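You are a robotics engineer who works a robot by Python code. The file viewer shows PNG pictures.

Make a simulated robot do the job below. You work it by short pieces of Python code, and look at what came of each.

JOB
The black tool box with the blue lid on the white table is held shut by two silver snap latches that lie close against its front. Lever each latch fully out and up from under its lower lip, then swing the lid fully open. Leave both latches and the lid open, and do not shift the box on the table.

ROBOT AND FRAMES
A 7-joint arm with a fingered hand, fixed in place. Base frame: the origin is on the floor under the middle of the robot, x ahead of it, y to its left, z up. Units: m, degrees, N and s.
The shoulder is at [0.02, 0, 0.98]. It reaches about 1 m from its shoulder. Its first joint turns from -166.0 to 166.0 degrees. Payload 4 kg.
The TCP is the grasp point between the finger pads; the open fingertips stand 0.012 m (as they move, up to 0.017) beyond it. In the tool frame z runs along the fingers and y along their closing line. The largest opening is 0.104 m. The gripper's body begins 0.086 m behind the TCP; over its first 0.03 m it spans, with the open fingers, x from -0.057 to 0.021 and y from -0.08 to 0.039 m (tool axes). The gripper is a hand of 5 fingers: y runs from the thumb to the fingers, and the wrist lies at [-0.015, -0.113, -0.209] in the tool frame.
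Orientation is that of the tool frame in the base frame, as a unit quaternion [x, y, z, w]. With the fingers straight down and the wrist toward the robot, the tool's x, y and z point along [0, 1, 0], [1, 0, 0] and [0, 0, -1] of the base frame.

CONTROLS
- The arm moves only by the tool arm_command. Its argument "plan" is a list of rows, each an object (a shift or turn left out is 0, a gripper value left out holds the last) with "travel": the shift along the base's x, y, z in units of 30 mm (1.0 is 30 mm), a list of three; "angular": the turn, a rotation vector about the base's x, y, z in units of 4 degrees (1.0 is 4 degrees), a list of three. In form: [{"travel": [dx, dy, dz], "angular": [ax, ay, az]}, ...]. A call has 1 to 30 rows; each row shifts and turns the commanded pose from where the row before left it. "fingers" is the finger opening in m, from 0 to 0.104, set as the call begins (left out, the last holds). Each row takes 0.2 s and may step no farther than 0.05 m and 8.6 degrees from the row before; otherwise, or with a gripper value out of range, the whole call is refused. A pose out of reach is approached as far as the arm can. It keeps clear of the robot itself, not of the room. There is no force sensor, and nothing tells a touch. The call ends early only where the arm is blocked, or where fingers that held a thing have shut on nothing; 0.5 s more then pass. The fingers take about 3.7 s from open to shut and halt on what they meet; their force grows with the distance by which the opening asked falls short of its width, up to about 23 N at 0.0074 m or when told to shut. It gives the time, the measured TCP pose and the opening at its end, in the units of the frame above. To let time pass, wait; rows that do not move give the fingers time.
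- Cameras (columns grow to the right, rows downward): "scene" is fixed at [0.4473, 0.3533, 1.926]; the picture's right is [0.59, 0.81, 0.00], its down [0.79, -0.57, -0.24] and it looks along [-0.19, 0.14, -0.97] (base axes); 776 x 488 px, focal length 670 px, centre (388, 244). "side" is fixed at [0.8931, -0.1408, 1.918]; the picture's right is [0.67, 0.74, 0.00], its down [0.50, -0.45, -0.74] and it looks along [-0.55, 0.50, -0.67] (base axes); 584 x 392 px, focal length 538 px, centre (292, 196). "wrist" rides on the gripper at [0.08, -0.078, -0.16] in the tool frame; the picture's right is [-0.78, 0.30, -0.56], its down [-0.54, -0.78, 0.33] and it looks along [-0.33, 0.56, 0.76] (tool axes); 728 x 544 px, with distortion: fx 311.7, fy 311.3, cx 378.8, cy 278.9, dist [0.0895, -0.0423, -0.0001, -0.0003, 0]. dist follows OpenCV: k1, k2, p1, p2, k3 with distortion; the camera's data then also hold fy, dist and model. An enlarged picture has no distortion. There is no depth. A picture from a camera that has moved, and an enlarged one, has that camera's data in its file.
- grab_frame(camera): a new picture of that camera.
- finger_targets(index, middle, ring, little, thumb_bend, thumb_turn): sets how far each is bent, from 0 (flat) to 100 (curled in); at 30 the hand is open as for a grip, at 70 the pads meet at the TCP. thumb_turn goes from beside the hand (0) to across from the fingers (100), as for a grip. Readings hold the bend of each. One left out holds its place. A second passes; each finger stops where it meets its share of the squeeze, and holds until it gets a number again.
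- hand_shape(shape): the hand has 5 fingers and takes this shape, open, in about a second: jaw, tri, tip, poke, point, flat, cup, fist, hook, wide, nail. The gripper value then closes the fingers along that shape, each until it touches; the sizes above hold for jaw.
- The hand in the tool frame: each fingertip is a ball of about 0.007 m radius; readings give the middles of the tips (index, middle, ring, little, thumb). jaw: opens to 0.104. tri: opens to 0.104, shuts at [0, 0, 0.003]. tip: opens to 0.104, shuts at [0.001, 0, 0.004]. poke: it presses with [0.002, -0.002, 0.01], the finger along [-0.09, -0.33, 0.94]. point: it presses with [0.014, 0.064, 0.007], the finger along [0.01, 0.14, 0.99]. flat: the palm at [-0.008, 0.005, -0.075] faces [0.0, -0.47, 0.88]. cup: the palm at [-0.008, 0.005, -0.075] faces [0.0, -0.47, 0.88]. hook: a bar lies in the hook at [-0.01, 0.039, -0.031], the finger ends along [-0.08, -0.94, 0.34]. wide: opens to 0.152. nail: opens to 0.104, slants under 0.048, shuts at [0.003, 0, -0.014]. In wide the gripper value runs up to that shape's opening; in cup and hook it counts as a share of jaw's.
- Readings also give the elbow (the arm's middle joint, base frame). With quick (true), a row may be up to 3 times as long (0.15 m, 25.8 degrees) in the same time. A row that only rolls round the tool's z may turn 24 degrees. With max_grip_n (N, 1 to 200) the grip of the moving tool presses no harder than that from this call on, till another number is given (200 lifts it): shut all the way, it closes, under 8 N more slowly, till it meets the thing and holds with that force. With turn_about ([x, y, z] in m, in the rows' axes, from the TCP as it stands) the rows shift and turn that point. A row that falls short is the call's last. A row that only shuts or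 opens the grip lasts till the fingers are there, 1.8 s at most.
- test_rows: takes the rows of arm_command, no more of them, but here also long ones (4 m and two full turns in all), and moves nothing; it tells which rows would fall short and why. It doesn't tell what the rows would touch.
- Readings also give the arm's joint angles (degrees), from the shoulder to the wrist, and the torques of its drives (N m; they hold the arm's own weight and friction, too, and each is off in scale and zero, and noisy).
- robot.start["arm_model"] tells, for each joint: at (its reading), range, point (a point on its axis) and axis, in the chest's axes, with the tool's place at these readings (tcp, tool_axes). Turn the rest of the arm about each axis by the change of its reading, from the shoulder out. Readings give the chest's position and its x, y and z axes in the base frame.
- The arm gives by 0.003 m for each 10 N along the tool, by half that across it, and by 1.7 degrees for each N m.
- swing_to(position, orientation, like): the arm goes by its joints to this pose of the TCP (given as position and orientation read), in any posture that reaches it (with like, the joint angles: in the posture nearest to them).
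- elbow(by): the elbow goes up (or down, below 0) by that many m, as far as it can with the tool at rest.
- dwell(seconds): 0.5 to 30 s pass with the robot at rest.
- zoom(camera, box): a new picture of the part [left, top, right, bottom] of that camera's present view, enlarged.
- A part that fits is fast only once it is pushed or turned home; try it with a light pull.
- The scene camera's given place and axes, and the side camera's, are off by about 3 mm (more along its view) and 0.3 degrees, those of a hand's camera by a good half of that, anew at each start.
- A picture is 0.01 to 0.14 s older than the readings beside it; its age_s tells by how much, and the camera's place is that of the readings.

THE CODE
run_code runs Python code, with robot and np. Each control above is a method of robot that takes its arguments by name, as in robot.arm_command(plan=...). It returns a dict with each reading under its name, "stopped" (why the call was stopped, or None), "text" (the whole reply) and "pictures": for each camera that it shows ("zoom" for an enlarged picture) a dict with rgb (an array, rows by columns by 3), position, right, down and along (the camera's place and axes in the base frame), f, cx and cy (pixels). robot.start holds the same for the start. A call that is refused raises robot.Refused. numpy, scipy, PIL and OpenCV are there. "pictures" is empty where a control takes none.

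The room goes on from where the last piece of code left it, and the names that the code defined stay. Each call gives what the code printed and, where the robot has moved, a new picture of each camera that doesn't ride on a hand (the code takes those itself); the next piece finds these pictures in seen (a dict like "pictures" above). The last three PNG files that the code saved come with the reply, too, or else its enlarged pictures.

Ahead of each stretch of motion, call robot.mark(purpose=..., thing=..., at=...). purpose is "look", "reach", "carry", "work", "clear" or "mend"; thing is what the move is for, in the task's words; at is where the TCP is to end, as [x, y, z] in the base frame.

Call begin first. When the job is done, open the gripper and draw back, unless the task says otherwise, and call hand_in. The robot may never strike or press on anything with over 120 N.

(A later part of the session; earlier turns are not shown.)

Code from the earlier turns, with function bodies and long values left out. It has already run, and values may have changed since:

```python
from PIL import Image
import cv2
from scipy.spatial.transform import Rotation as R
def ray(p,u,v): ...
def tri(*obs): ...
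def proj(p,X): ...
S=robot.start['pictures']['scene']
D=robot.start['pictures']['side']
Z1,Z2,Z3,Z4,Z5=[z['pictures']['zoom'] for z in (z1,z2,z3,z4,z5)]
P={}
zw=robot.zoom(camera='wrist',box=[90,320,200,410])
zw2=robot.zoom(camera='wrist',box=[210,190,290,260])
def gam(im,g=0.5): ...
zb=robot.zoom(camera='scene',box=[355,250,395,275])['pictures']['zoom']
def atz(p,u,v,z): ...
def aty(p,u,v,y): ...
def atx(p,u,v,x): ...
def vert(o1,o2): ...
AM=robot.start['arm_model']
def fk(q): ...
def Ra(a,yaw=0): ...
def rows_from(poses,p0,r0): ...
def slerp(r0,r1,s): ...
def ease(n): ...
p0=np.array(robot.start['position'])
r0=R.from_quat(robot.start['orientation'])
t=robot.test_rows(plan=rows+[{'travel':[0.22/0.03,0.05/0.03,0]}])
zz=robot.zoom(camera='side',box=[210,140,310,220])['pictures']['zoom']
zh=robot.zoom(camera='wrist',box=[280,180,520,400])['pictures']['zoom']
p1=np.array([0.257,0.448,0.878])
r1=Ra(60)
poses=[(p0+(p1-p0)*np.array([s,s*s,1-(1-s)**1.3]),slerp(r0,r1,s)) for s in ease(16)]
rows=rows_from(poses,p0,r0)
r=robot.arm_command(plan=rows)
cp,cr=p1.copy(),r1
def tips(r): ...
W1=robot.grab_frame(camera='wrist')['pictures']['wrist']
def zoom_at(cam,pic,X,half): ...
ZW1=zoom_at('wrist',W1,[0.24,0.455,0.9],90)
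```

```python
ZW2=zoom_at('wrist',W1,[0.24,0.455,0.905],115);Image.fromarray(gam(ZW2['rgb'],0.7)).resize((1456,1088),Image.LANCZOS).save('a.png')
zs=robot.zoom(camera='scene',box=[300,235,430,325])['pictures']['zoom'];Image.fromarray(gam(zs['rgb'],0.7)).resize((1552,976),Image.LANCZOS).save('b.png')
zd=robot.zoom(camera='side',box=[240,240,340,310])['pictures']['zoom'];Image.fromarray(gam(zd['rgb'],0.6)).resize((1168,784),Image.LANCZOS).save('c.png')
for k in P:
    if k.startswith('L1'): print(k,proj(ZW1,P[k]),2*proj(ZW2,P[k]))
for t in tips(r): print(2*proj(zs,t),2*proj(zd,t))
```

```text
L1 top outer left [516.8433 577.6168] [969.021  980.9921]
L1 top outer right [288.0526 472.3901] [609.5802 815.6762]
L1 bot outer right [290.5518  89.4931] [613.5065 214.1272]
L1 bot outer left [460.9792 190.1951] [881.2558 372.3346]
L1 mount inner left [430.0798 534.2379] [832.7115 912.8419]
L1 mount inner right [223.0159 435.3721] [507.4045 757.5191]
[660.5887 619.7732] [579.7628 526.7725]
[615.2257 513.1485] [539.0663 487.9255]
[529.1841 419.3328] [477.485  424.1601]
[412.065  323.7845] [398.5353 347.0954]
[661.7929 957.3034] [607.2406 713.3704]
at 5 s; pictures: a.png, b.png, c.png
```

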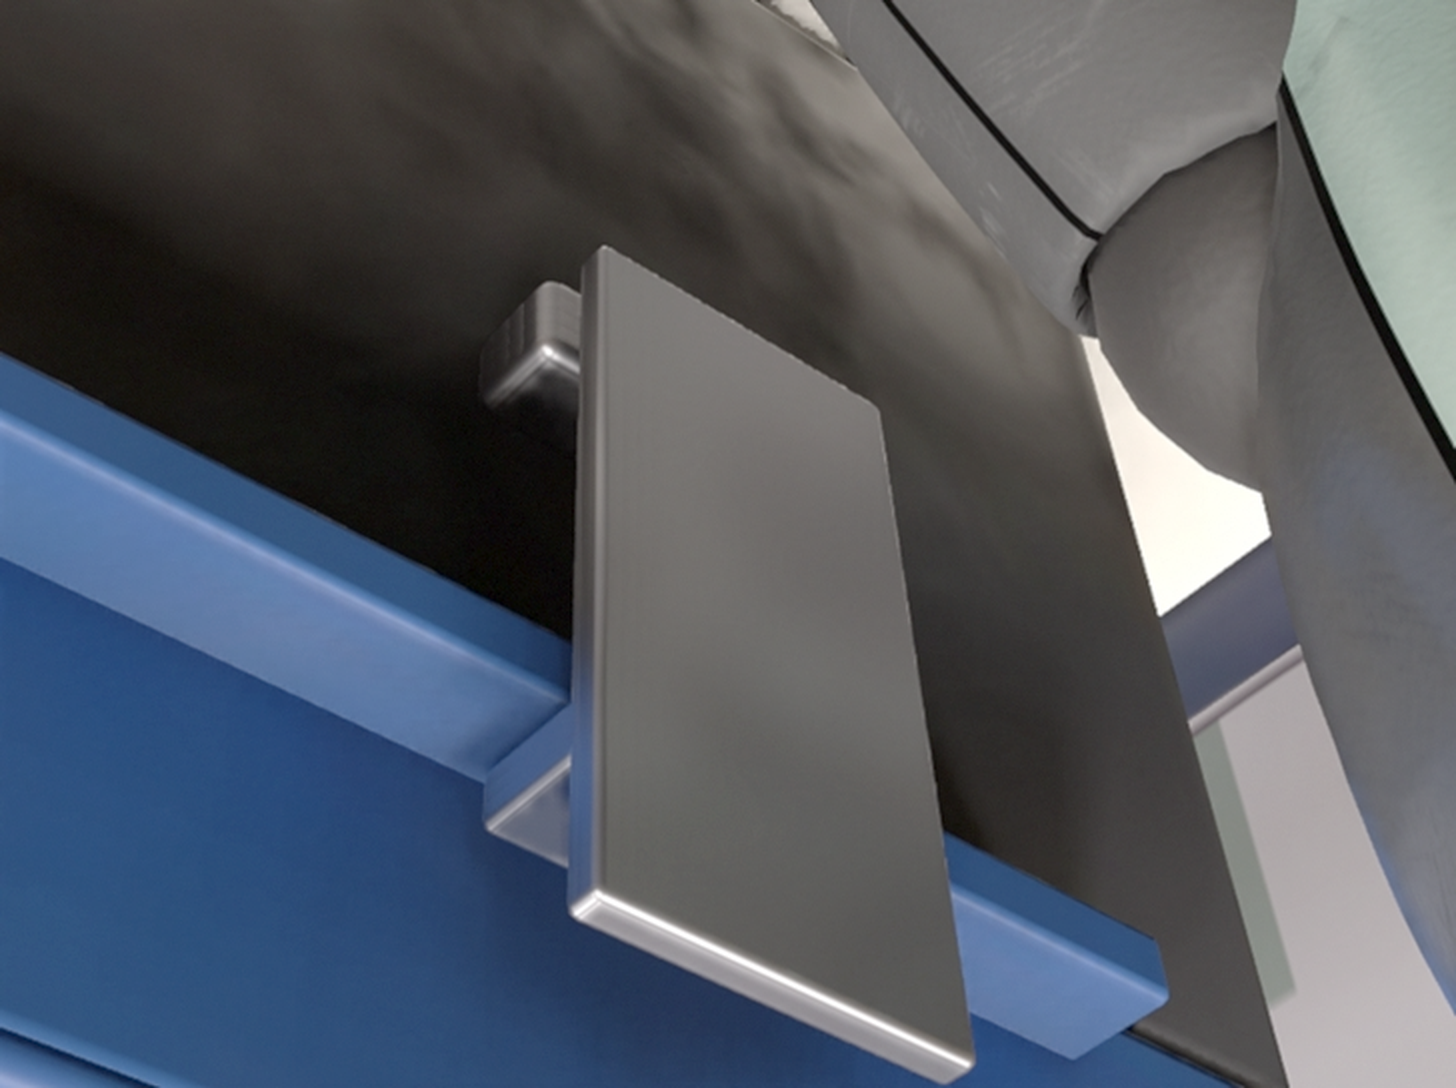

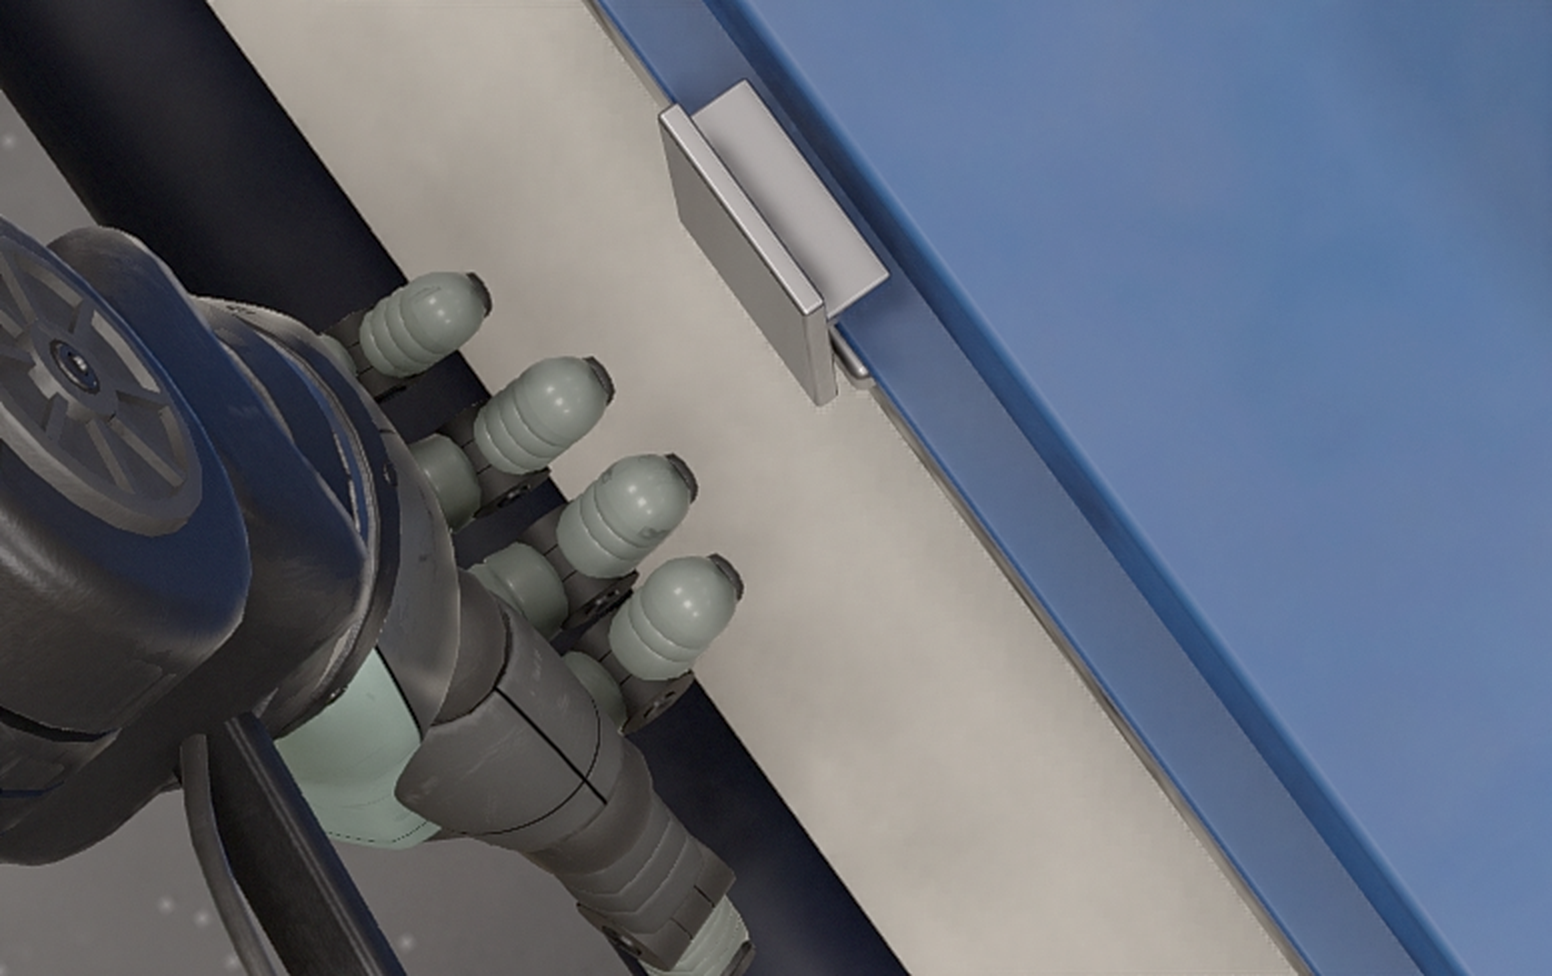

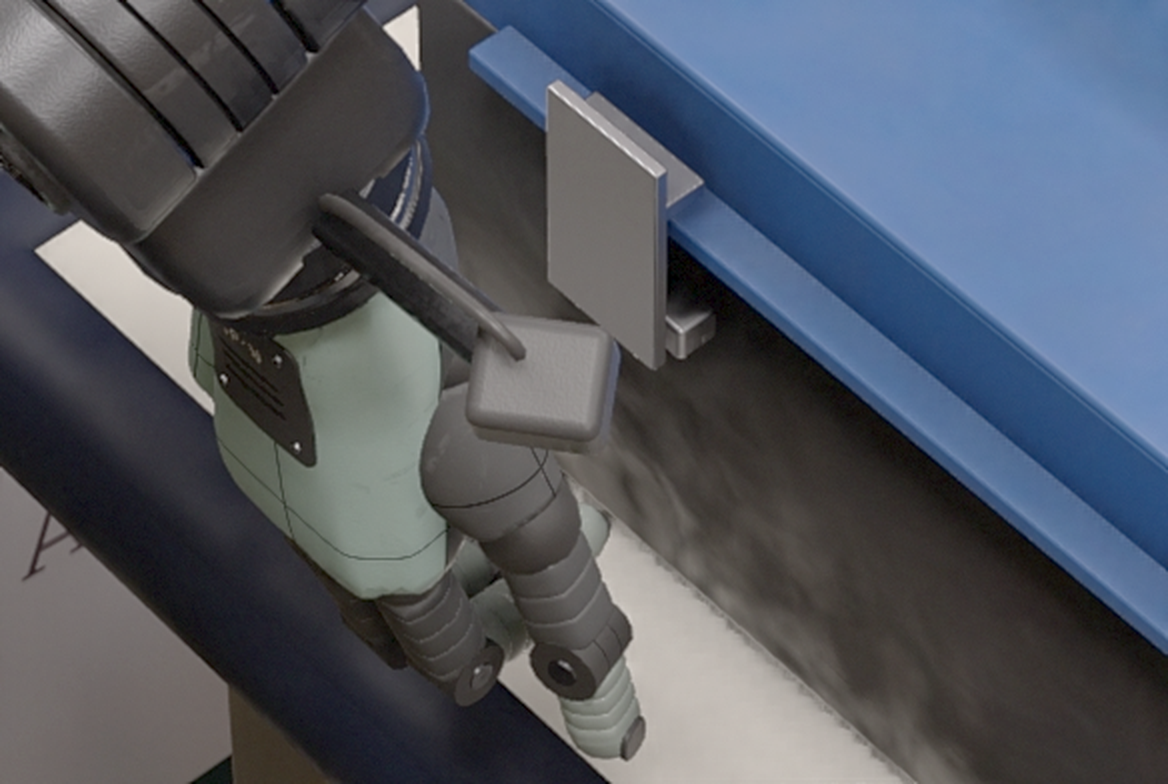

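```python
from scipy.optimize import least_squares
ZA=zw['pictures']['zoom'];ZB=zw2['pictures']['zoom']
g0=dict(x1=.237,x2=.458,hw=.018,yo=.453,zb=.871,zt=.936,ym=.467,zm=.924,yl=.458,yf=.469,zl=.919,xl=.188,xr=.508,kw=.02,yk=.459,zk1=.883,zk0=.872,yaw=0.)
gk=list(g0)
def gp(n,g):
    d={'1TL':(g['x1']-g['hw'],g['yo'],g['zt']),'1TR':(g['x1']+g['hw'],g['yo'],g['zt']),'1BL':(g['x1']-g['hw'],g['yo'],g['zb']),'1BR':(g['x1']+g['hw'],g['yo'],g['zb']),
    '2TL':(g['x2']-g['hw'],g['yo'],g['zt']),'2TR':(g['x2']+g['hw'],g['yo'],g['zt']),'2BL':(g['x2']-g['hw'],g['yo'],g['zb']),'2BR':(g['x2']+g['hw'],g['yo'],g['zb']),
    '1ML':(g['x1']-g['hw'],g['ym'],g['zm']),'1MR':(g['x1']+g['hw'],g['ym'],g['zm']),'2ML':(g['x2']-g['hw'],g['ym'],g['zm']),'2MR':(g['x2']+g['hw'],g['ym'],g['zm']),
    'LO':(g['xl'],g['yl'],g['zl']),'LI':(g['xl'],g['yf'],g['zl']),'RO':(g['xr'],g['yl'],g['zl']),'RI':(g['xr'],g['yf'],g['zl']),
    'K1':(g['x1']+g['kw'],g['yk'],g['zk1']),'K0':(g['x1']+g['kw'],g['yk'],g['zk0'])}[n]
    return np.array([d[0],d[1]+g['yaw']*(d[0]-.35),d[2]])
obs=[('s',Z1,'1TL',263,270),('s',Z1,'1TR',329,362),('s',Z1,'1BR',335,402),('s',Z1,'1BL',270,316),('s',Z1,'1ML',302,256),('s',Z1,'1MR',366,343),('s',Z1,'LO',219,198),('s',Z1,'LI',248,177),
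('s',Z2,'2TL',251,169),('s',Z2,'2TR',324,267),('s',Z2,'2BR',305,276),('s',Z2,'2BL',236,182),('s',Z2,'2ML',286,146),('s',Z2,'2MR',356,241),('s',Z2,'RO',396,349),('s',Z2,'RI',425,327),('s',zb,'K0',354,380),('s',zb,'1BR',292,404),
('d',Z4,'1TL',207,105.5),('d',Z4,'1TR',288.5,173),('d',Z4,'1BR',286.5,317),('d',Z4,'1BL',207.5,249.5),('d',Z4,'1ML',242.5,111),('d',Z4,'1MR',322,176.5),('d',Z4,'LO',149,80),('d',Z4,'LI',178.5,61),('d',Z4,'K1',305.5,288),('d',Z4,'K0',305.5,308),
('d',Z5,'2TL',228.5,87),('d',Z5,'2TR',326,168.5),('d',Z5,'2BR',305,311),('d',Z5,'2BL',210,230),('d',Z5,'2ML',261.5,87),('d',Z5,'2MR',357.5,167),('d',Z5,'RO',424,276.5),('d',Z5,'RI',453.5,250),
('w0',ZA,'1TL',315,353),('w0',ZA,'1TR',445,179),('w0',ZA,'1BL',319,386),('w0',ZA,'1BR',436,230),('w0',ZA,'1ML',237,329),('w0',ZA,'1MR',369,157),('w0',ZA,'LO',163,522),('w0',ZA,'LI',92,498),
('w0',ZB,'2TL',341,367),('w0',ZB,'2TR',431,242),('w0',ZB,'2BL',267,498),('w0',ZB,'2ML',258,353),('w0',ZB,'2MR',352,231),('w0',ZB,'RO',463,168),('w0',ZB,'RI',415,137),
('w1',ZW2,'1TR',299,445),('w1',ZW2,'1TL',487.5,532),('w1',ZW2,'1BR',302.5,122),('w1',ZW2,'1BL',439.5,203),('w1',ZW2,'1MR',242.5,414),('w1',ZW2,'LO',584,498),('w1',ZW2,'LI',537,530),('w1',ZW2,'K1',273.5,173),('w1',ZW2,'K0',273.5,139)]
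def adj(p,e):
    B=np.array([p['right'],p['down'],p['along']]).T
    B2=B@R.from_rotvec(e[3:6]).as_matrix()
    q=dict(p);q['position']=p['position']+B@e[:3];q['right'],q['down'],q['along']=B2.T;return q
def res(v,pr=False):
    g=dict(zip(gk,v[:len(gk)]));e=v[len(gk):].reshape(5,6)
    E={'s':e[0],'d':e[1],'w0':e[2]+e[3],'w1':e[2]+e[4]};o=[]
    for c,p,n,u,vv in obs:
        X=gp(n,g);q=adj(p,E[c]);dist=(X-q['position'])@q['along']
        d=(proj(q,X)-[u,vv])*dist/p['f'];o+=list(d/0.0004)
        if pr and np.abs(d).max()>0.0005: print(c,n,d)
    sg=np.array([[.003,.003,.005,.005,.005,.005]]*2+[[.0017,.0017,.0025,.003,.003,.003]]+[[.0005]*3+[.0015]*3]*2)
    return np.r_[o,(e/sg).ravel()]
sol=least_squares(res,np.r_[[g0[k] for k in gk],np.zeros(30)],x_scale=0.001)
cov=np.linalg.inv(sol.jac.T@sol.jac);res(sol.x,True)
G=dict(zip(gk,sol.x));EE=sol.x[len(gk):].reshape(5,6)
for i,k in enumerate(gk): print(k,round(G[k],4),round(np.sqrt(cov[i,i]),4))
print(EE)
for t in tips(r): print(2*proj(adj(zs,EE[0]),t),2*proj(adj(zd,EE[1]),t))
print('body front',atx(adj(ZW2,EE[2]+EE[4]),485/2,404/2,G['x1']+G['kw']))
print('ledge bottom',aty(adj(ZW2,EE[2]+EE[4]),1155/2,938/2,G['yl']))
```

```text
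s 1BL [0.0007 0.0004]
x1 0.2412 0.001
x2 0.4603 0.0012
hw 0.0176 0.0001
yo 0.4496 0.0013
zb 0.8805 0.0018
zt 0.9447 0.0017
ym 0.4636 0.0013
zm 0.9324 0.0017
yl 0.4544 0.0012
yf 0.4658 0.0013
zl 0.9268 0.0017
xl 0.192 0.001
xr 0.5097 0.0012
kw 0.0192 0.0004
yk 0.4558 0.0014
zk1 0.8901 0.002
zk0 0.881 0.002
yaw -0.0006 0.0022
[[-0.0012  0.0005 -0.0001 -0.0024 -0.0014  0.0015]
 [ 0.0011 -0.001   0.0022 -0.      0.0002 -0.0047]
 [ 0.0003 -0.0009 -0.0002  0.0009 -0.      0.0022]
 [ 0.     -0.     -0.      0.0001  0.0001  0.0012]
 [ 0.     -0.      0.      0.0002 -0.0001 -0.0007]]
[679.5543 598.8679] [568.8514 532.557 ]
[633.9473 492.394 ] [528.3345 493.381 ]
[547.8178 398.7253] [466.9623 429.2134]
[430.6698 303.3455] [388.2332 351.6681]
[681.4033 936.1562] [595.3584 719.7675]
body front [0.2604 0.4653 0.8898]
ledge bottom [0.1924 0.4544 0.9218]
at 5 s; pictures: none, as the robot has not moved
```

```python
TI=np.array(r['fingertips'][0])
def go(poses,**kw):
    global cp,cr,r
    rows=rows_from(poses,cp,cr)
    r=robot.arm_command(plan=rows,**kw)
    cp,cr=np.array(poses[-1][0]),poses[-1][1]
    print('stopped',r['stopped'],'t',r['t'],'pos',r['position'],'err',np.array(r['position'])-cp,'rot err',np.degrees((R.from_quat(r['orientation'])*cr.inv()).as_rotvec()))
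    print('bend',r['bend'],'tq',r['joint torques'],'q',r['joint angles']);print(tips(r))
    return r
def tp(X,rot,T=None):
    return (np.array(X)-rot.apply(TI if T is None else T),rot)
def look(X,hw=115,hs=65,hd=50):
    global Wc,ZWc,ZSc,ZDc
    Wc=robot.grab_frame(camera='wrist')['pictures']['wrist']
    ZWc=zoom_at('wrist',Wc,X,hw);ZSc=zoom_at('scene',S,X,hs);ZDc=zoom_at('side',D,X,hd)
    Image.fromarray(gam(ZWc['rgb'],0.65)).save('a.png');Image.fromarray(gam(ZSc['rgb'],0.7)).save('b.png');Image.fromarray(gam(ZDc['rgb'],0.6)).resize((1168,784),Image.LANCZOS).save('c.png')
    ZWc=adj(ZWc,EE[2]);ZSc=adj(ZSc,EE[0]);ZDc=adj(ZDc,EE[1])
rL=Ra(60,15)
t0=cp+cr.apply(TI);t1=np.array([0.245,0.4555,0.8705])
poses=[tp(t0+(t1-t0)*np.array([s,1-(1-s)**1.5,s*s]),slerp(cr,rL,1-(1-s)**2)) for s in ease(7)]
robot.mark(purpose='reach',thing='lower lip of the left silver snap latch',at=poses[-1][0].tolist())
go(poses);look([0.245,0.455,0.89])
```

```text
stopped None t 7.0 pos [0.2289, 0.4841, 0.8901] err [-0.0004  0.0008 -0.0005] rot err [ 0.0345 -0.2197 -0.1394]
bend [59.0, 52.0, 58.0, 67.0, 76.0, 14.0] tq [-0.39, 15.56, -5.19, -6.12, 0.47, 0.14, 0.02] q [67.8, -44.8, 105.4, 109.3, 73.4, 66.1, 83.3]
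[[0.2446 0.4563 0.87  ]
 [0.2257 0.4556 0.8629]
 [0.2094 0.4485 0.8714]
 [0.1928 0.4372 0.8868]
 [0.2918 0.439  0.8693]]
at 7 s; pictures: scene, side, a.png, b.png, c.png
```

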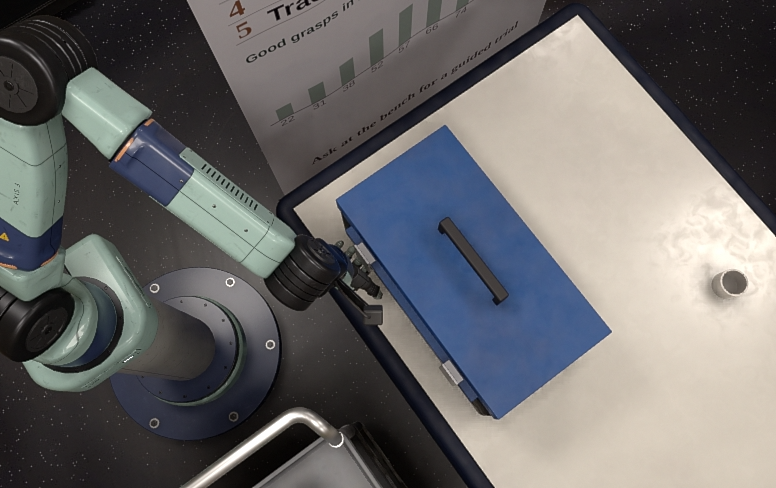

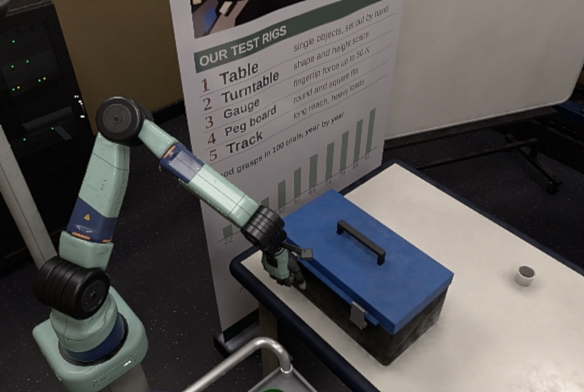

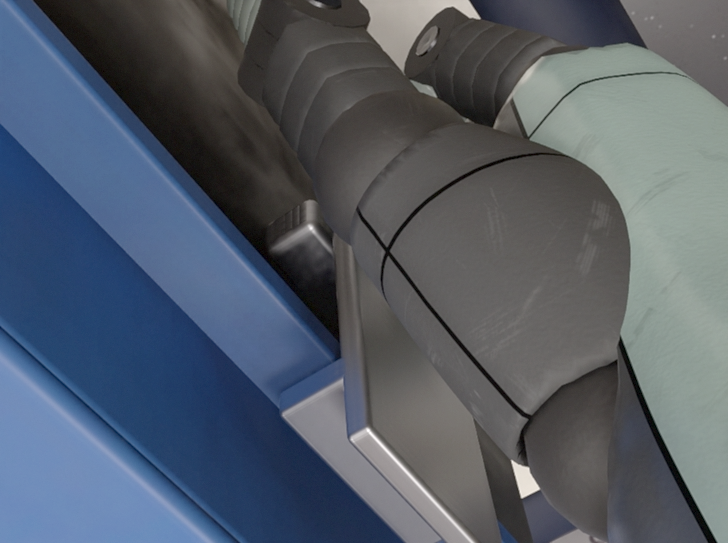

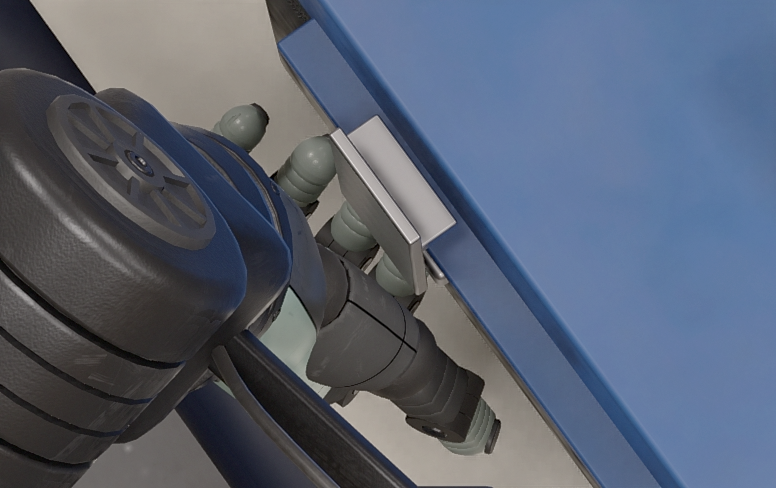

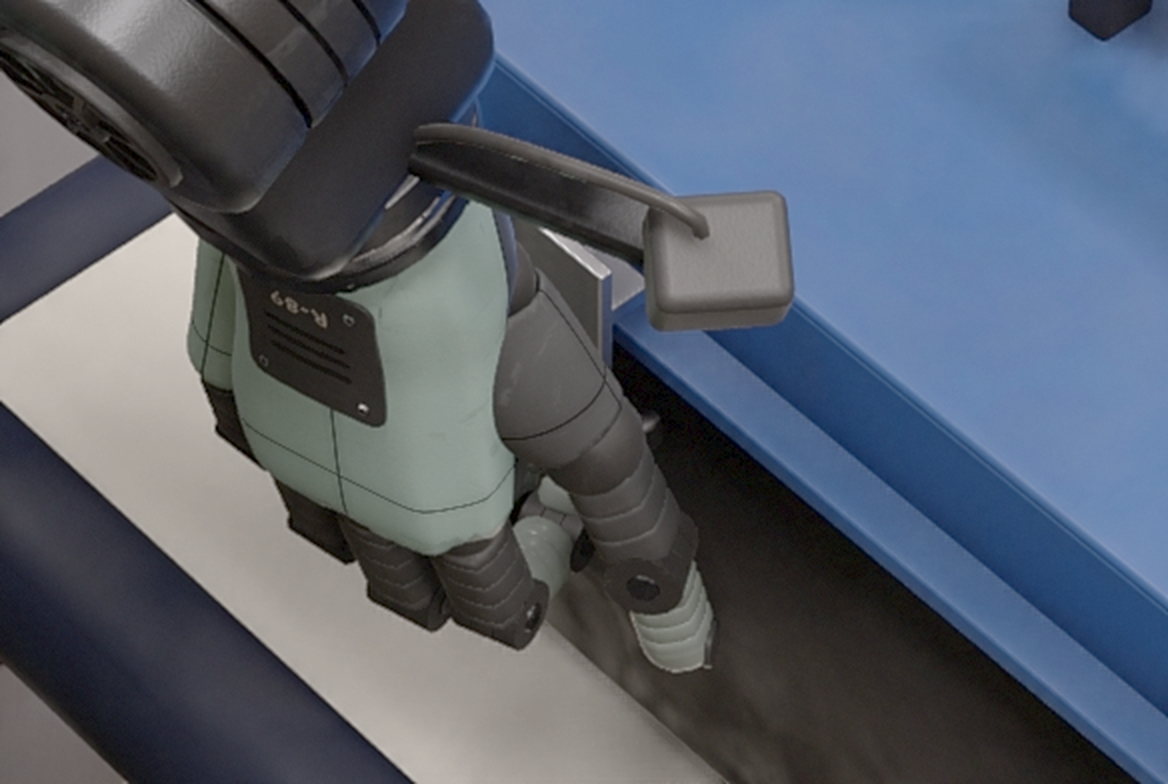

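```python
robot.mark(purpose='work',thing='left silver snap latch',at=tp([0.245,0.4555,0.878],rL)[0].tolist())
go([tp([0.245,0.4555,z],rL) for z in (0.873,0.8755,0.878)]);print(r['fingertips']);look([0.245,0.455,0.90])
for n in ('1TR','1BR','1MR'): print(n,proj(ZWc,gp(n,G)),proj(ZSc,gp(n,G)))
```

```text
stopped None t 7.9 pos [0.2293, 0.4835, 0.8987] err [0.     0.0002 0.0006] rot err [ 0.1787 -0.1161  0.1764]
bend [57.0, 52.0, 58.0, 67.0, 76.0, 14.0] tq [0.45, 16.28, -6.13, -6.62, 0.71, 0.06, -0.13] q [67.4, -44.2, 104.7, 109.0, 72.7, 66.6, 83.9]
[[0.2448 0.4555 0.876 ]
 [0.2262 0.4551 0.8714]
 [0.2099 0.4478 0.88  ]
 [0.1935 0.4364 0.8953]
 [0.2924 0.4388 0.8776]]
[[0.0076, 0.0352, -0.0156], [-0.0105, 0.0369, -0.0095], [-0.0281, 0.0308, -0.0162], [-0.0469, 0.0208, -0.0297], [0.0491, 0.0481, -0.0412]]
1TR [365.2994 386.431 ] [410.6312 253.0966]
1BR [341.0174 158.8639] [418.1001 303.4943]
1MR [279.8634 375.1456] [456.9198 231.4627]
at 8 s; pictures: scene, side, a.png, b.png, c.png
```

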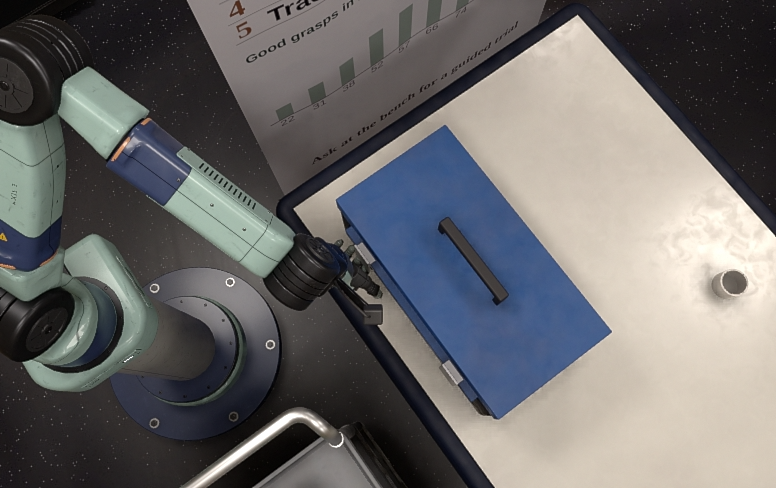

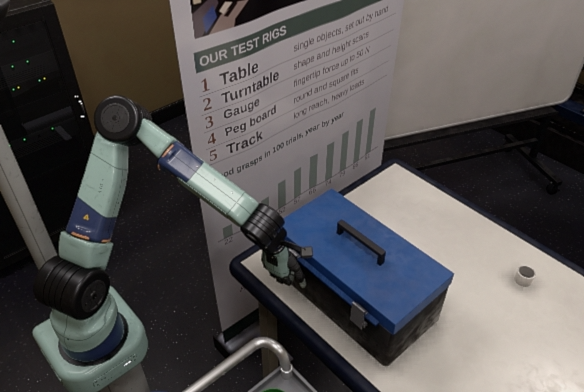

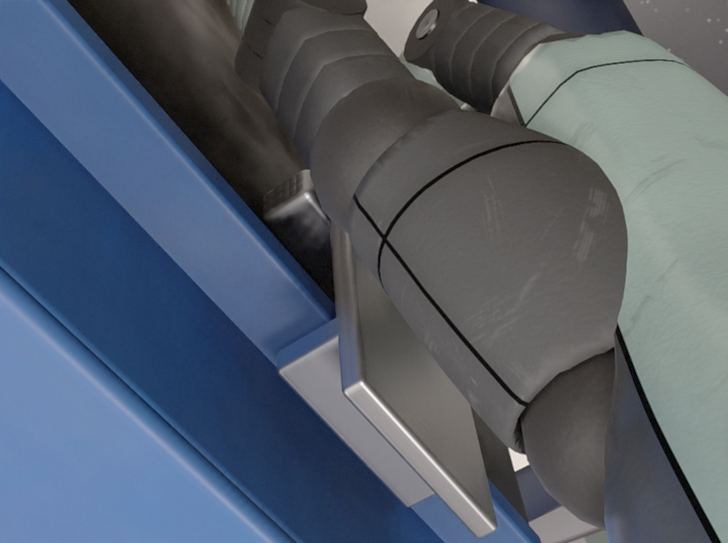

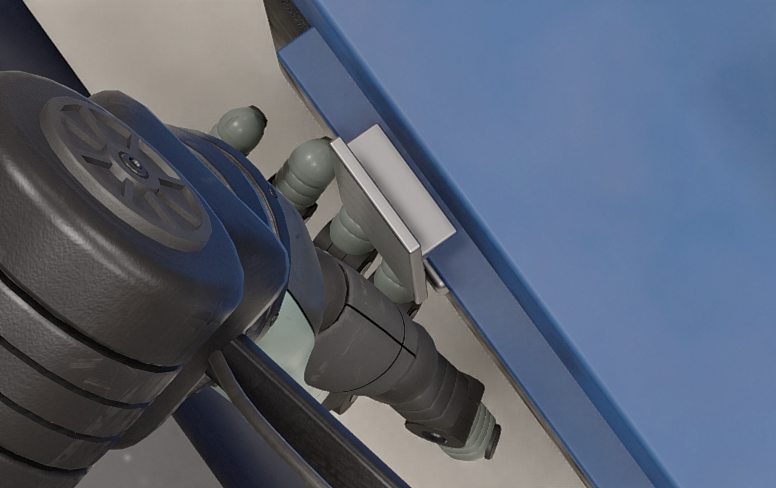

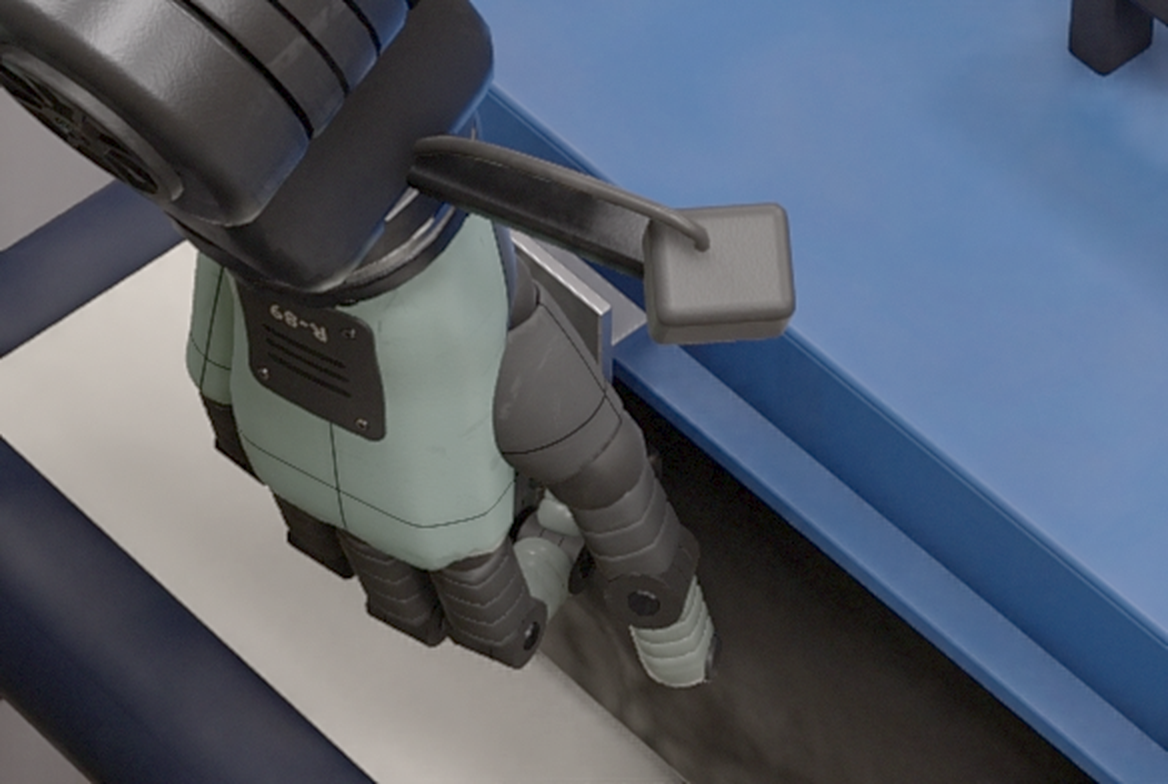

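```python
robot.mark(purpose='work',thing='left silver snap latch',at=tp([0.245,0.4485,0.883],rL)[0].tolist())
go([tp([0.245,y,z],rL) for y,z in ((0.455,0.880),(0.453,0.8815),(0.4505,0.8825),(0.4485,0.883))]);print(r['fingertips']);look([0.245,0.455,0.90],hs=40)
for n in ('1TR','1BR','1MR'): print(n,proj(ZWc,gp(n,G)),proj(ZSc,gp(n,G)))
zb2=robot.zoom(camera='scene',box=[355,250,395,275])['pictures']['zoom']
Image.fromarray(np.hstack([gam(zb['rgb'],0.7),gam(zb2['rgb'],0.7)])).save('c.png')
```

```text
stopped None t 9.2 pos [0.2285, 0.4772, 0.9021] err [-0.0008  0.0009 -0.001 ] rot err [ 0.6708  0.0642 -0.0244]
bend [58.0, 52.0, 58.0, 67.0, 76.0, 14.0] tq [-0.13, 16.78, -7.17, -8.1, 0.98, 0.28, -0.1] q [66.9, -43.2, 104.0, 110.0, 72.3, 66.7, 83.2]
[[0.2439 0.4494 0.8791]
 [0.2252 0.449  0.8746]
 [0.2089 0.4417 0.8831]
 [0.1925 0.4302 0.8984]
 [0.2913 0.4324 0.8804]]
[[0.0076, 0.0352, -0.0156], [-0.0105, 0.0369, -0.0095], [-0.0281, 0.0308, -0.0162], [-0.0469, 0.0208, -0.0297], [0.0491, 0.0481, -0.0412]]
1TR [352.3538 380.8482] [424.1686 258.5524]
1BR [343.6309 160.3718] [436.1413 339.3395]
1MR [275.18   369.7091] [498.3691 223.8732]
at 9 s; pictures: scene, side, a.png, b.png, c.png
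```

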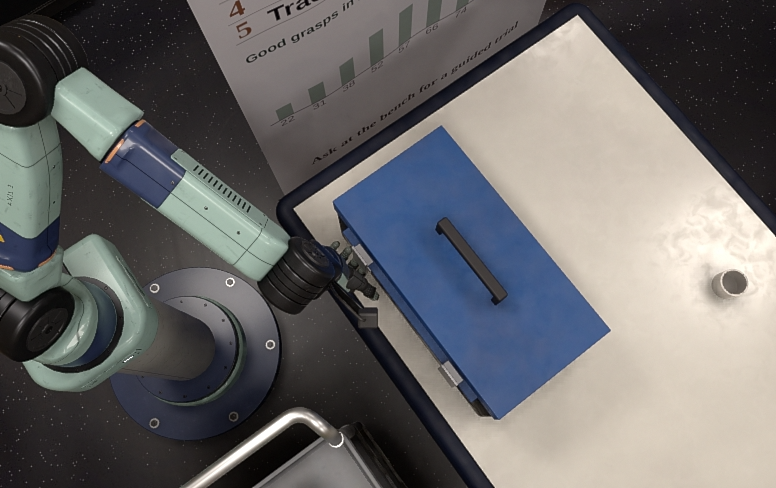

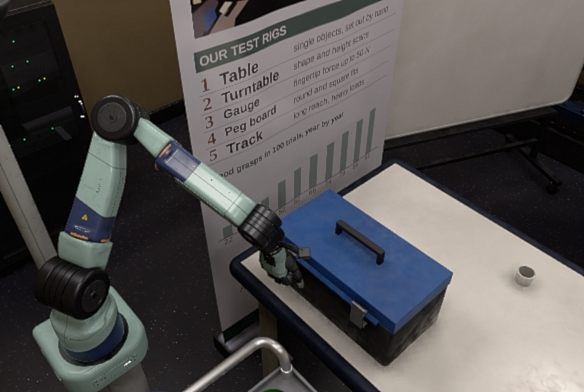

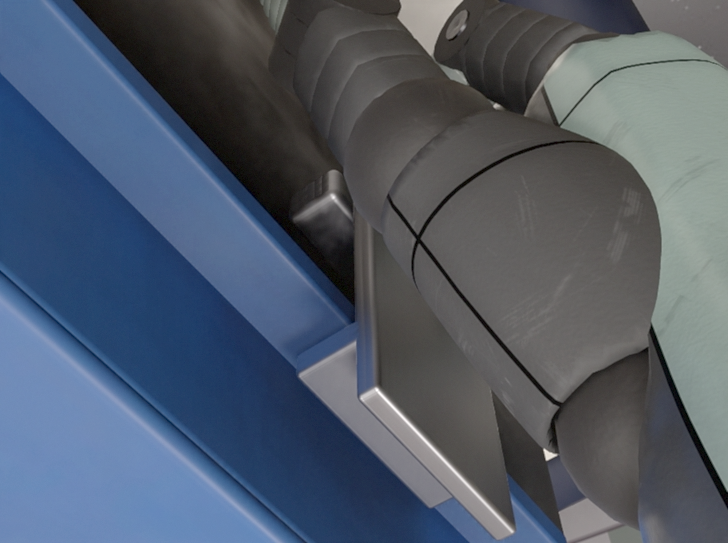

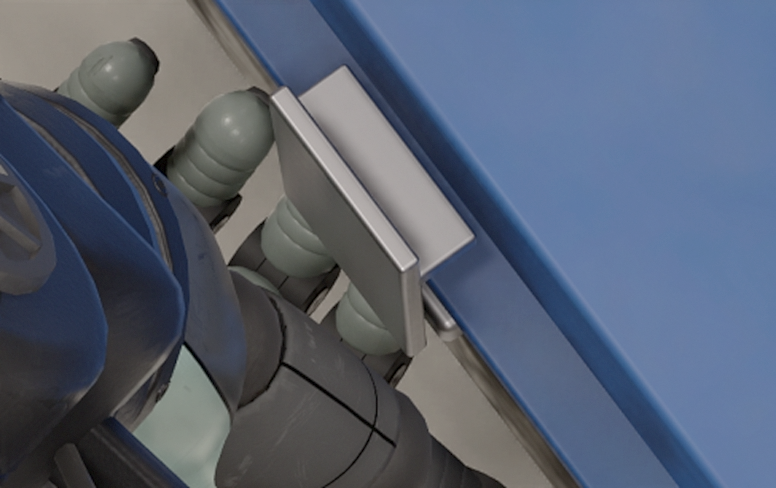

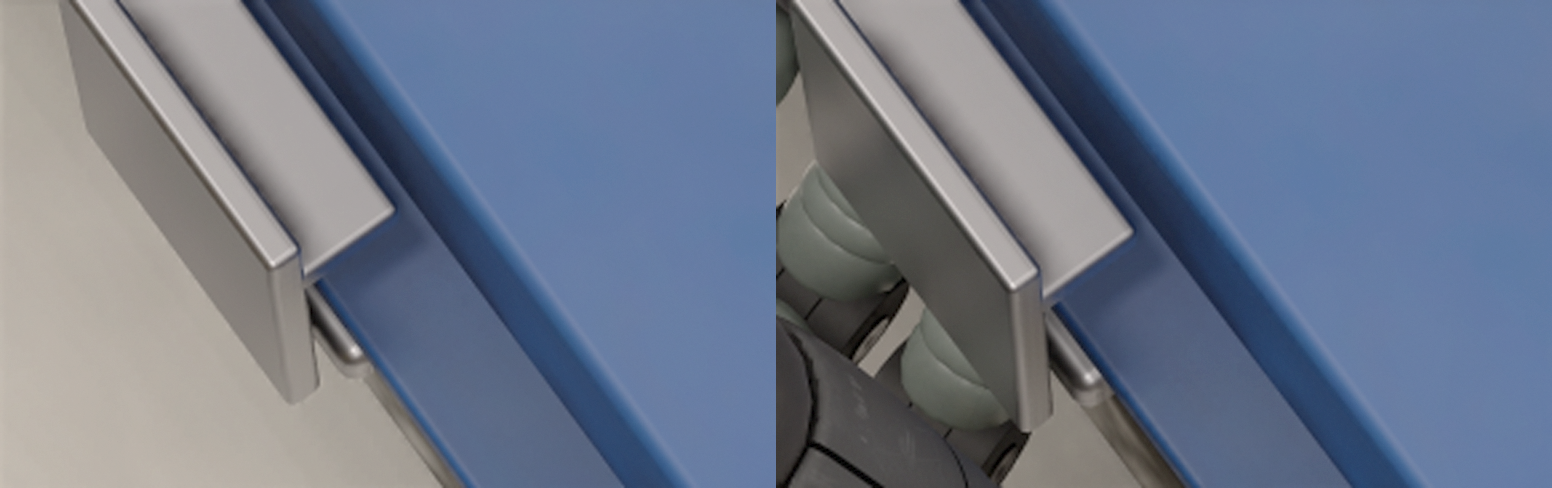

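```python
robot.mark(purpose='mend',thing='black tool box',at=tp([0.245,0.456,0.877],rL)[0].tolist())
go([tp([0.245,y,z],rL) for y,z in ((0.451,0.8828),(0.4535,0.882),(0.4555,0.8805),(0.456,0.877))]);print(r['fingertips'])
def cmp():
    a=robot.zoom(camera='scene',box=[320,190,440,290])['pictures']['zoom']['rgb'];b=robot.zoom(camera='scene',box=[410,330,530,430])['pictures']['zoom']['rgb']
    for nm,old,new,(u,v) in (('FL',Z1['rgb'],a,(185,50)),('FR',Z2['rgb'],b,(529,425))):
        T=old[v-30:v+30,u-30:u+30];m=cv2.matchTemplate(new,T,cv2.TM_CCOEFF_NORMED);_,mx,_,l=cv2.minMaxLoc(m)
        d=np.array([l[0]+30-u,l[1]+30-v]);print(nm,round(mx,2),d,(d[0]*S['right']+d[1]*S['down'])[:2]*1.0/3271*1000,'mm')
    return a,b
cmp()
zb2=robot.zoom(camera='scene',box=[355,250,395,275])['pictures']['zoom']
Image.fromarray(np.hstack([gam(zb['rgb'],0.7),gam(zb2['rgb'],0.7)])).save('c.png')
```

```text
stopped None t 10.6 pos [0.2294, 0.4846, 0.8952] err [ 0.0001  0.0008 -0.0019] rot err [0.4044 0.1292 0.0344]
bend [60.0, 52.0, 58.0, 67.0, 76.0, 14.0] tq [-0.09, 17.58, -7.5, -8.15, 1.16, -0.23, -0.1] q [67.5, -44.2, 105.1, 109.2, 73.2, 66.4, 83.7]
[[0.2449 0.4577 0.8749]
 [0.2261 0.4563 0.8678]
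 [0.2099 0.449  0.8764]
 [0.1935 0.4376 0.8918]
 [0.2923 0.4398 0.8737]]
[[0.008, 0.0325, -0.0161], [-0.0105, 0.0369, -0.0095], [-0.0281, 0.0308, -0.0162], [-0.0469, 0.0208, -0.0297], [0.0491, 0.0481, -0.0412]]
FL 0.99 [ 4 -4] [-0.2416  1.6871] mm
FR 0.99 [-1 -1] [-0.4197 -0.0729] mm
at 11 s; pictures: scene, side, c.png
```

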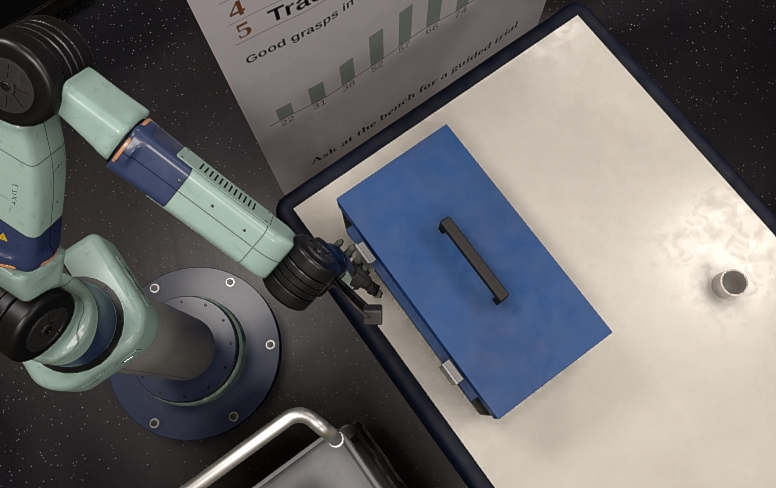

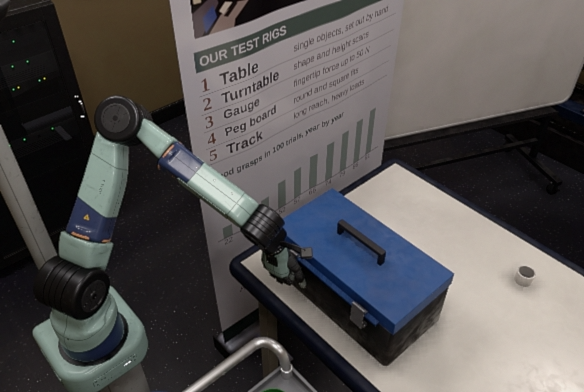

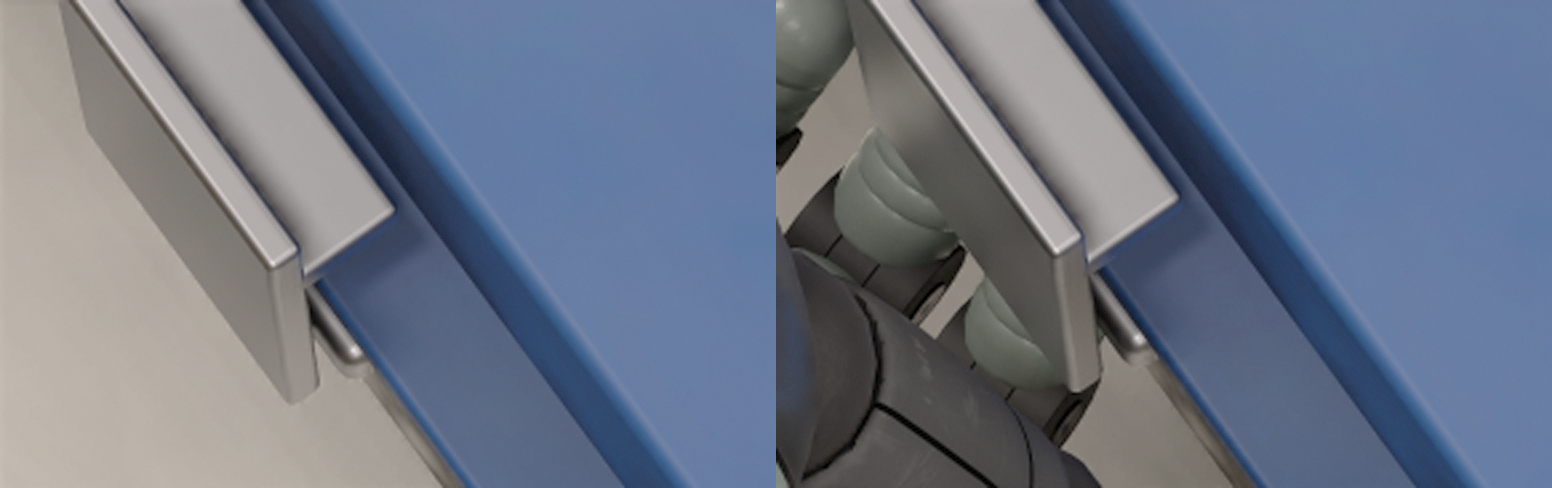

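```python
from scipy.interpolate import CubicSpline, PchipInterpolator
def spline(ps,rs,n,ss=None):
    ps=np.array(ps);d=np.r_[0,np.cumsum(np.linalg.norm(np.diff(ps,axis=0),axis=1))];d/=d[-1]
    f=PchipInterpolator(d,ps);g=PchipInterpolator(d,np.array([(x*rs[0].inv()).as_rotvec() for x in rs]))
    return [(f(s),R.from_rotvec(g(s))*rs[0]) for s in (ease(n) if ss is None else ss)]
rP=Ra(5,0)
pe=np.array([0.239,0.452,0.995])
poses=spline([cp,cp+[0.001,-0.012,-0.006],cp+[0.003,-0.04,0.0],[0.236,0.432,0.95],pe],[cr,cr,Ra(56,13),Ra(33,7),rP],16)
for p,q in poses: print(p,p+q.apply(TI),p+q.apply(r['fingertips'][3]),p+q.apply([0,-0.052,-0.11]))
rows=rows_from(poses,cp,cr);print(max(np.linalg.norm(x['angular'])*4 for x in rows))
print(robot.test_rows(plan=rows+[{'travel':[0.22/0.03,0.01/0.03,0]}])['text'])
```

```text
[0.2295 0.4808 0.8949] [0.2453 0.453  0.8748] [0.1936 0.4337 0.8917] [0.2475 0.4139 0.9949]
[0.2301 0.4746 0.8916] [0.2458 0.4468 0.8714] [0.1941 0.4275 0.8884] [0.248  0.4077 0.9916]
[0.2308 0.464  0.8917] [0.2465 0.436  0.8717] [0.1947 0.417  0.8887] [0.2483 0.3976 0.9922]
[0.2315 0.4521 0.8938] [0.2469 0.4234 0.8747] [0.1948 0.4056 0.8919] [0.2475 0.3881 0.9961]
[0.2322 0.444  0.897 ] [0.2473 0.4144 0.879 ] [0.1947 0.3981 0.8963] [0.2463 0.3833 1.0015]
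[0.233  0.4402 0.9025] [0.2477 0.4096 0.8861] [0.1947 0.395  0.9035] [0.245  0.3842 1.0099]
[0.2337 0.437  0.9119] [0.2481 0.4051 0.8978] [0.1946 0.3927 0.9154] [0.2432 0.3882 1.0229]
[0.2344 0.4345 0.9235] [0.2483 0.4013 0.9123] [0.1943 0.3914 0.93  ] [0.2413 0.3947 1.0383]
[0.2351 0.4328 0.9359] [0.2484 0.3984 0.9278] [0.194  0.3912 0.9455] [0.2395 0.4032 1.0538]
[0.2358 0.432  0.9473] [0.2484 0.3968 0.9426] [0.1936 0.3924 0.9601] [0.2382 0.4131 1.0675]
[0.2365 0.4326 0.9572] [0.2483 0.3968 0.9557] [0.1933 0.3952 0.9731] [0.2375 0.4244 1.0786]
[0.2371 0.4351 0.9668] [0.2481 0.3991 0.9689] [0.1929 0.4005 0.9858] [0.2372 0.4387 1.0885]
[0.2378 0.4394 0.9764] [0.2478 0.4035 0.9822] [0.1926 0.408  0.9985] [0.2373 0.4555 1.097 ]
[0.2384 0.4452 0.9857] [0.2474 0.4098 0.9955] [0.1923 0.4175 1.0108] [0.2379 0.4742 1.1039]
[0.2388 0.4496 0.9919] [0.2471 0.415  1.0044] [0.1922 0.4248 1.0188] [0.2386 0.4874 1.1076]
[0.239 0.452 0.995] [0.247  0.4178 1.0088] [0.1921 0.4287 1.0228] [0.239  0.4942 1.1091]
6.409187541547795
would fall short: row 17 (row 17: joint 3, 6 at its end (1 is at the shoulder); short by 0.012 m and 0.0 degrees; no clear posture reaches the last pose from here; it does with the tool turned by [15.0, 0.0, 0.0] degrees about the base axes)
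fingertips at the last pose, as now bent (base frame): [[0.468, 0.429, 1.008], [0.449, 0.424, 1.001], [0.431, 0.43, 1.008], [0.412, 0.439, 1.022], [0.509, 0.411, 1.031]]
at 11 s; pictures: scene, side
```

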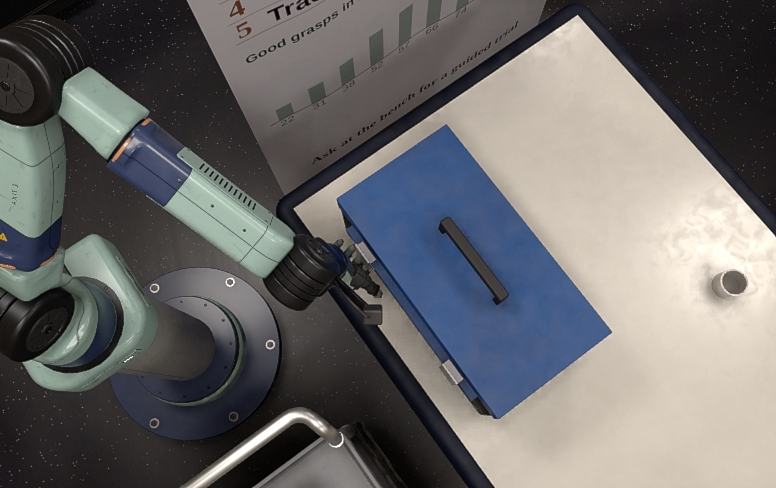

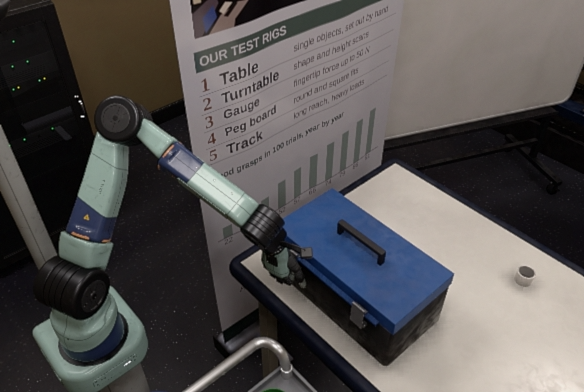

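```python
rP=Ra(30,0);TP=np.array([0.014,0.063,0.0])
pe=tp([0.241,0.452,0.985],rP,TP)[0];print(pe)
poses=spline([cp,cp+[0.0,-0.012,-0.006],cp+[0.0,-0.036,0.0],[0.228,0.455,0.965],pe],[cr,cr,Ra(57,13),Ra(42,6),rP],14)
ok=True
for p,q in poses:
    T=p+q.apply(np.array(r['fingertips']));print(T[0],T[:,1].max())
rows=rows_from(poses,cp,cr)
tt=robot.test_rows(plan=rows+[{'travel':[0.22/0.03,0.01/0.03,0]},{'travel':[0,0,-0.045/0.03]},{'travel':[0,-0.06/0.03,-0.06/0.03]}])['text'];print(tt)
if tt.startswith('every'):
    robot.mark(purpose='reach',thing='free lip of the left silver snap latch',at=pe.tolist())
    go(poses)
    r=robot.hand_shape(shape='point');print(r['text']);print(tips(r))
    look([0.241,0.455,0.965],hs=65,hd=55)
```

```text
[0.227  0.5066 1.0165]
[0.2448 0.4523 0.8738] 0.45233097119053234
[0.2448 0.4432 0.8711] 0.4431782925112363
[0.2444 0.4244 0.8751] 0.4243818984926335
[0.2438 0.4188 0.8825] 0.4187710734695918
[0.243  0.4183 0.8968] 0.41826684069509046
[0.242  0.4184 0.9159] 0.41842546240526407
[0.2408 0.4193 0.936 ] 0.41929758089322994
[0.2397 0.4209 0.9535] 0.42086664230994203
[0.2387 0.4245 0.9673] 0.4245364024566598
[0.2377 0.4321 0.9804] 0.4321204902167221
[0.2368 0.4428 0.9927] 0.4428324846176088
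[0.2359 0.4559 1.004 ] 0.4574652849211441
[0.2353 0.4654 1.0109] 0.46818552753843473
[0.235  0.4704 1.0142] 0.4736962720397033
every row is in reach
fingertips at the last pose, as now bent (base frame): [[0.456, 0.421, 0.909], [0.437, 0.42, 0.901], [0.419, 0.422, 0.909], [0.4, 0.423, 0.926], [0.497, 0.395, 0.922]]
stopped None t 13.8 pos [0.2263, 0.5063, 1.0144] err [-0.0007 -0.0003 -0.0021] rot err [-0.0929 -0.0297  0.1107]
bend [59.0, 52.0, 58.0, 67.0, 76.0, 14.0] tq [0.3, 18.64, -5.98, -5.45, -0.15, 0.21, -0.06] q [67.8, -52.3, 93.6, 75.4, 46.8, 100.2, 125.0]
[[0.2344 0.4691 1.0118]
 [0.2159 0.4696 1.0042]
 [0.1983 0.4715 1.0131]
 [0.1795 0.4734 1.0298]
 [0.2755 0.4442 1.0262]]
t: 15.4
position: [0.2264, 0.5063, 1.0143]
orientation: [0.966, 0.001, -0.001, -0.26]
grip_width: 0.0
shape: point
bend: [26.0, 96.0, 98.0, 96.0, 99.0, 59.0]
fingertips: [[0.0139, 0.0661, -0.0019], [-0.0095, -0.0082, -0.0519], [-0.0254, -0.0093, -0.0589], [-0.0373, -0.0093, -0.0609], [0.0182, 0.032, -0.0256]]
joint angles: [67.8, -52.2, 93.6, 75.5, 46.9, 100.1, 124.9]
joint torques: [-0.27, 18.88, -6.21, -5.15, -0.24, 0.1, -0.04]
elbow: [-0.096, 0.2788, 1.2107]
chest position: [-0.0002, 0.0007, 0.9798]
chest axes: [[1.0, 0.0, 0.0], [0.0, 1.0, 0.0], [0.0, 0.0, 1.0]]
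[[0.2404 0.4482 0.9827]
 [0.217  0.4873 1.0633]
 [0.2011 0.4847 1.0699]
 [0.1892 0.4837 1.0717]
 [0.2447 0.4658 1.0204]]
at 15 s; pictures: scene, side, a.png, b.png, c.png
```

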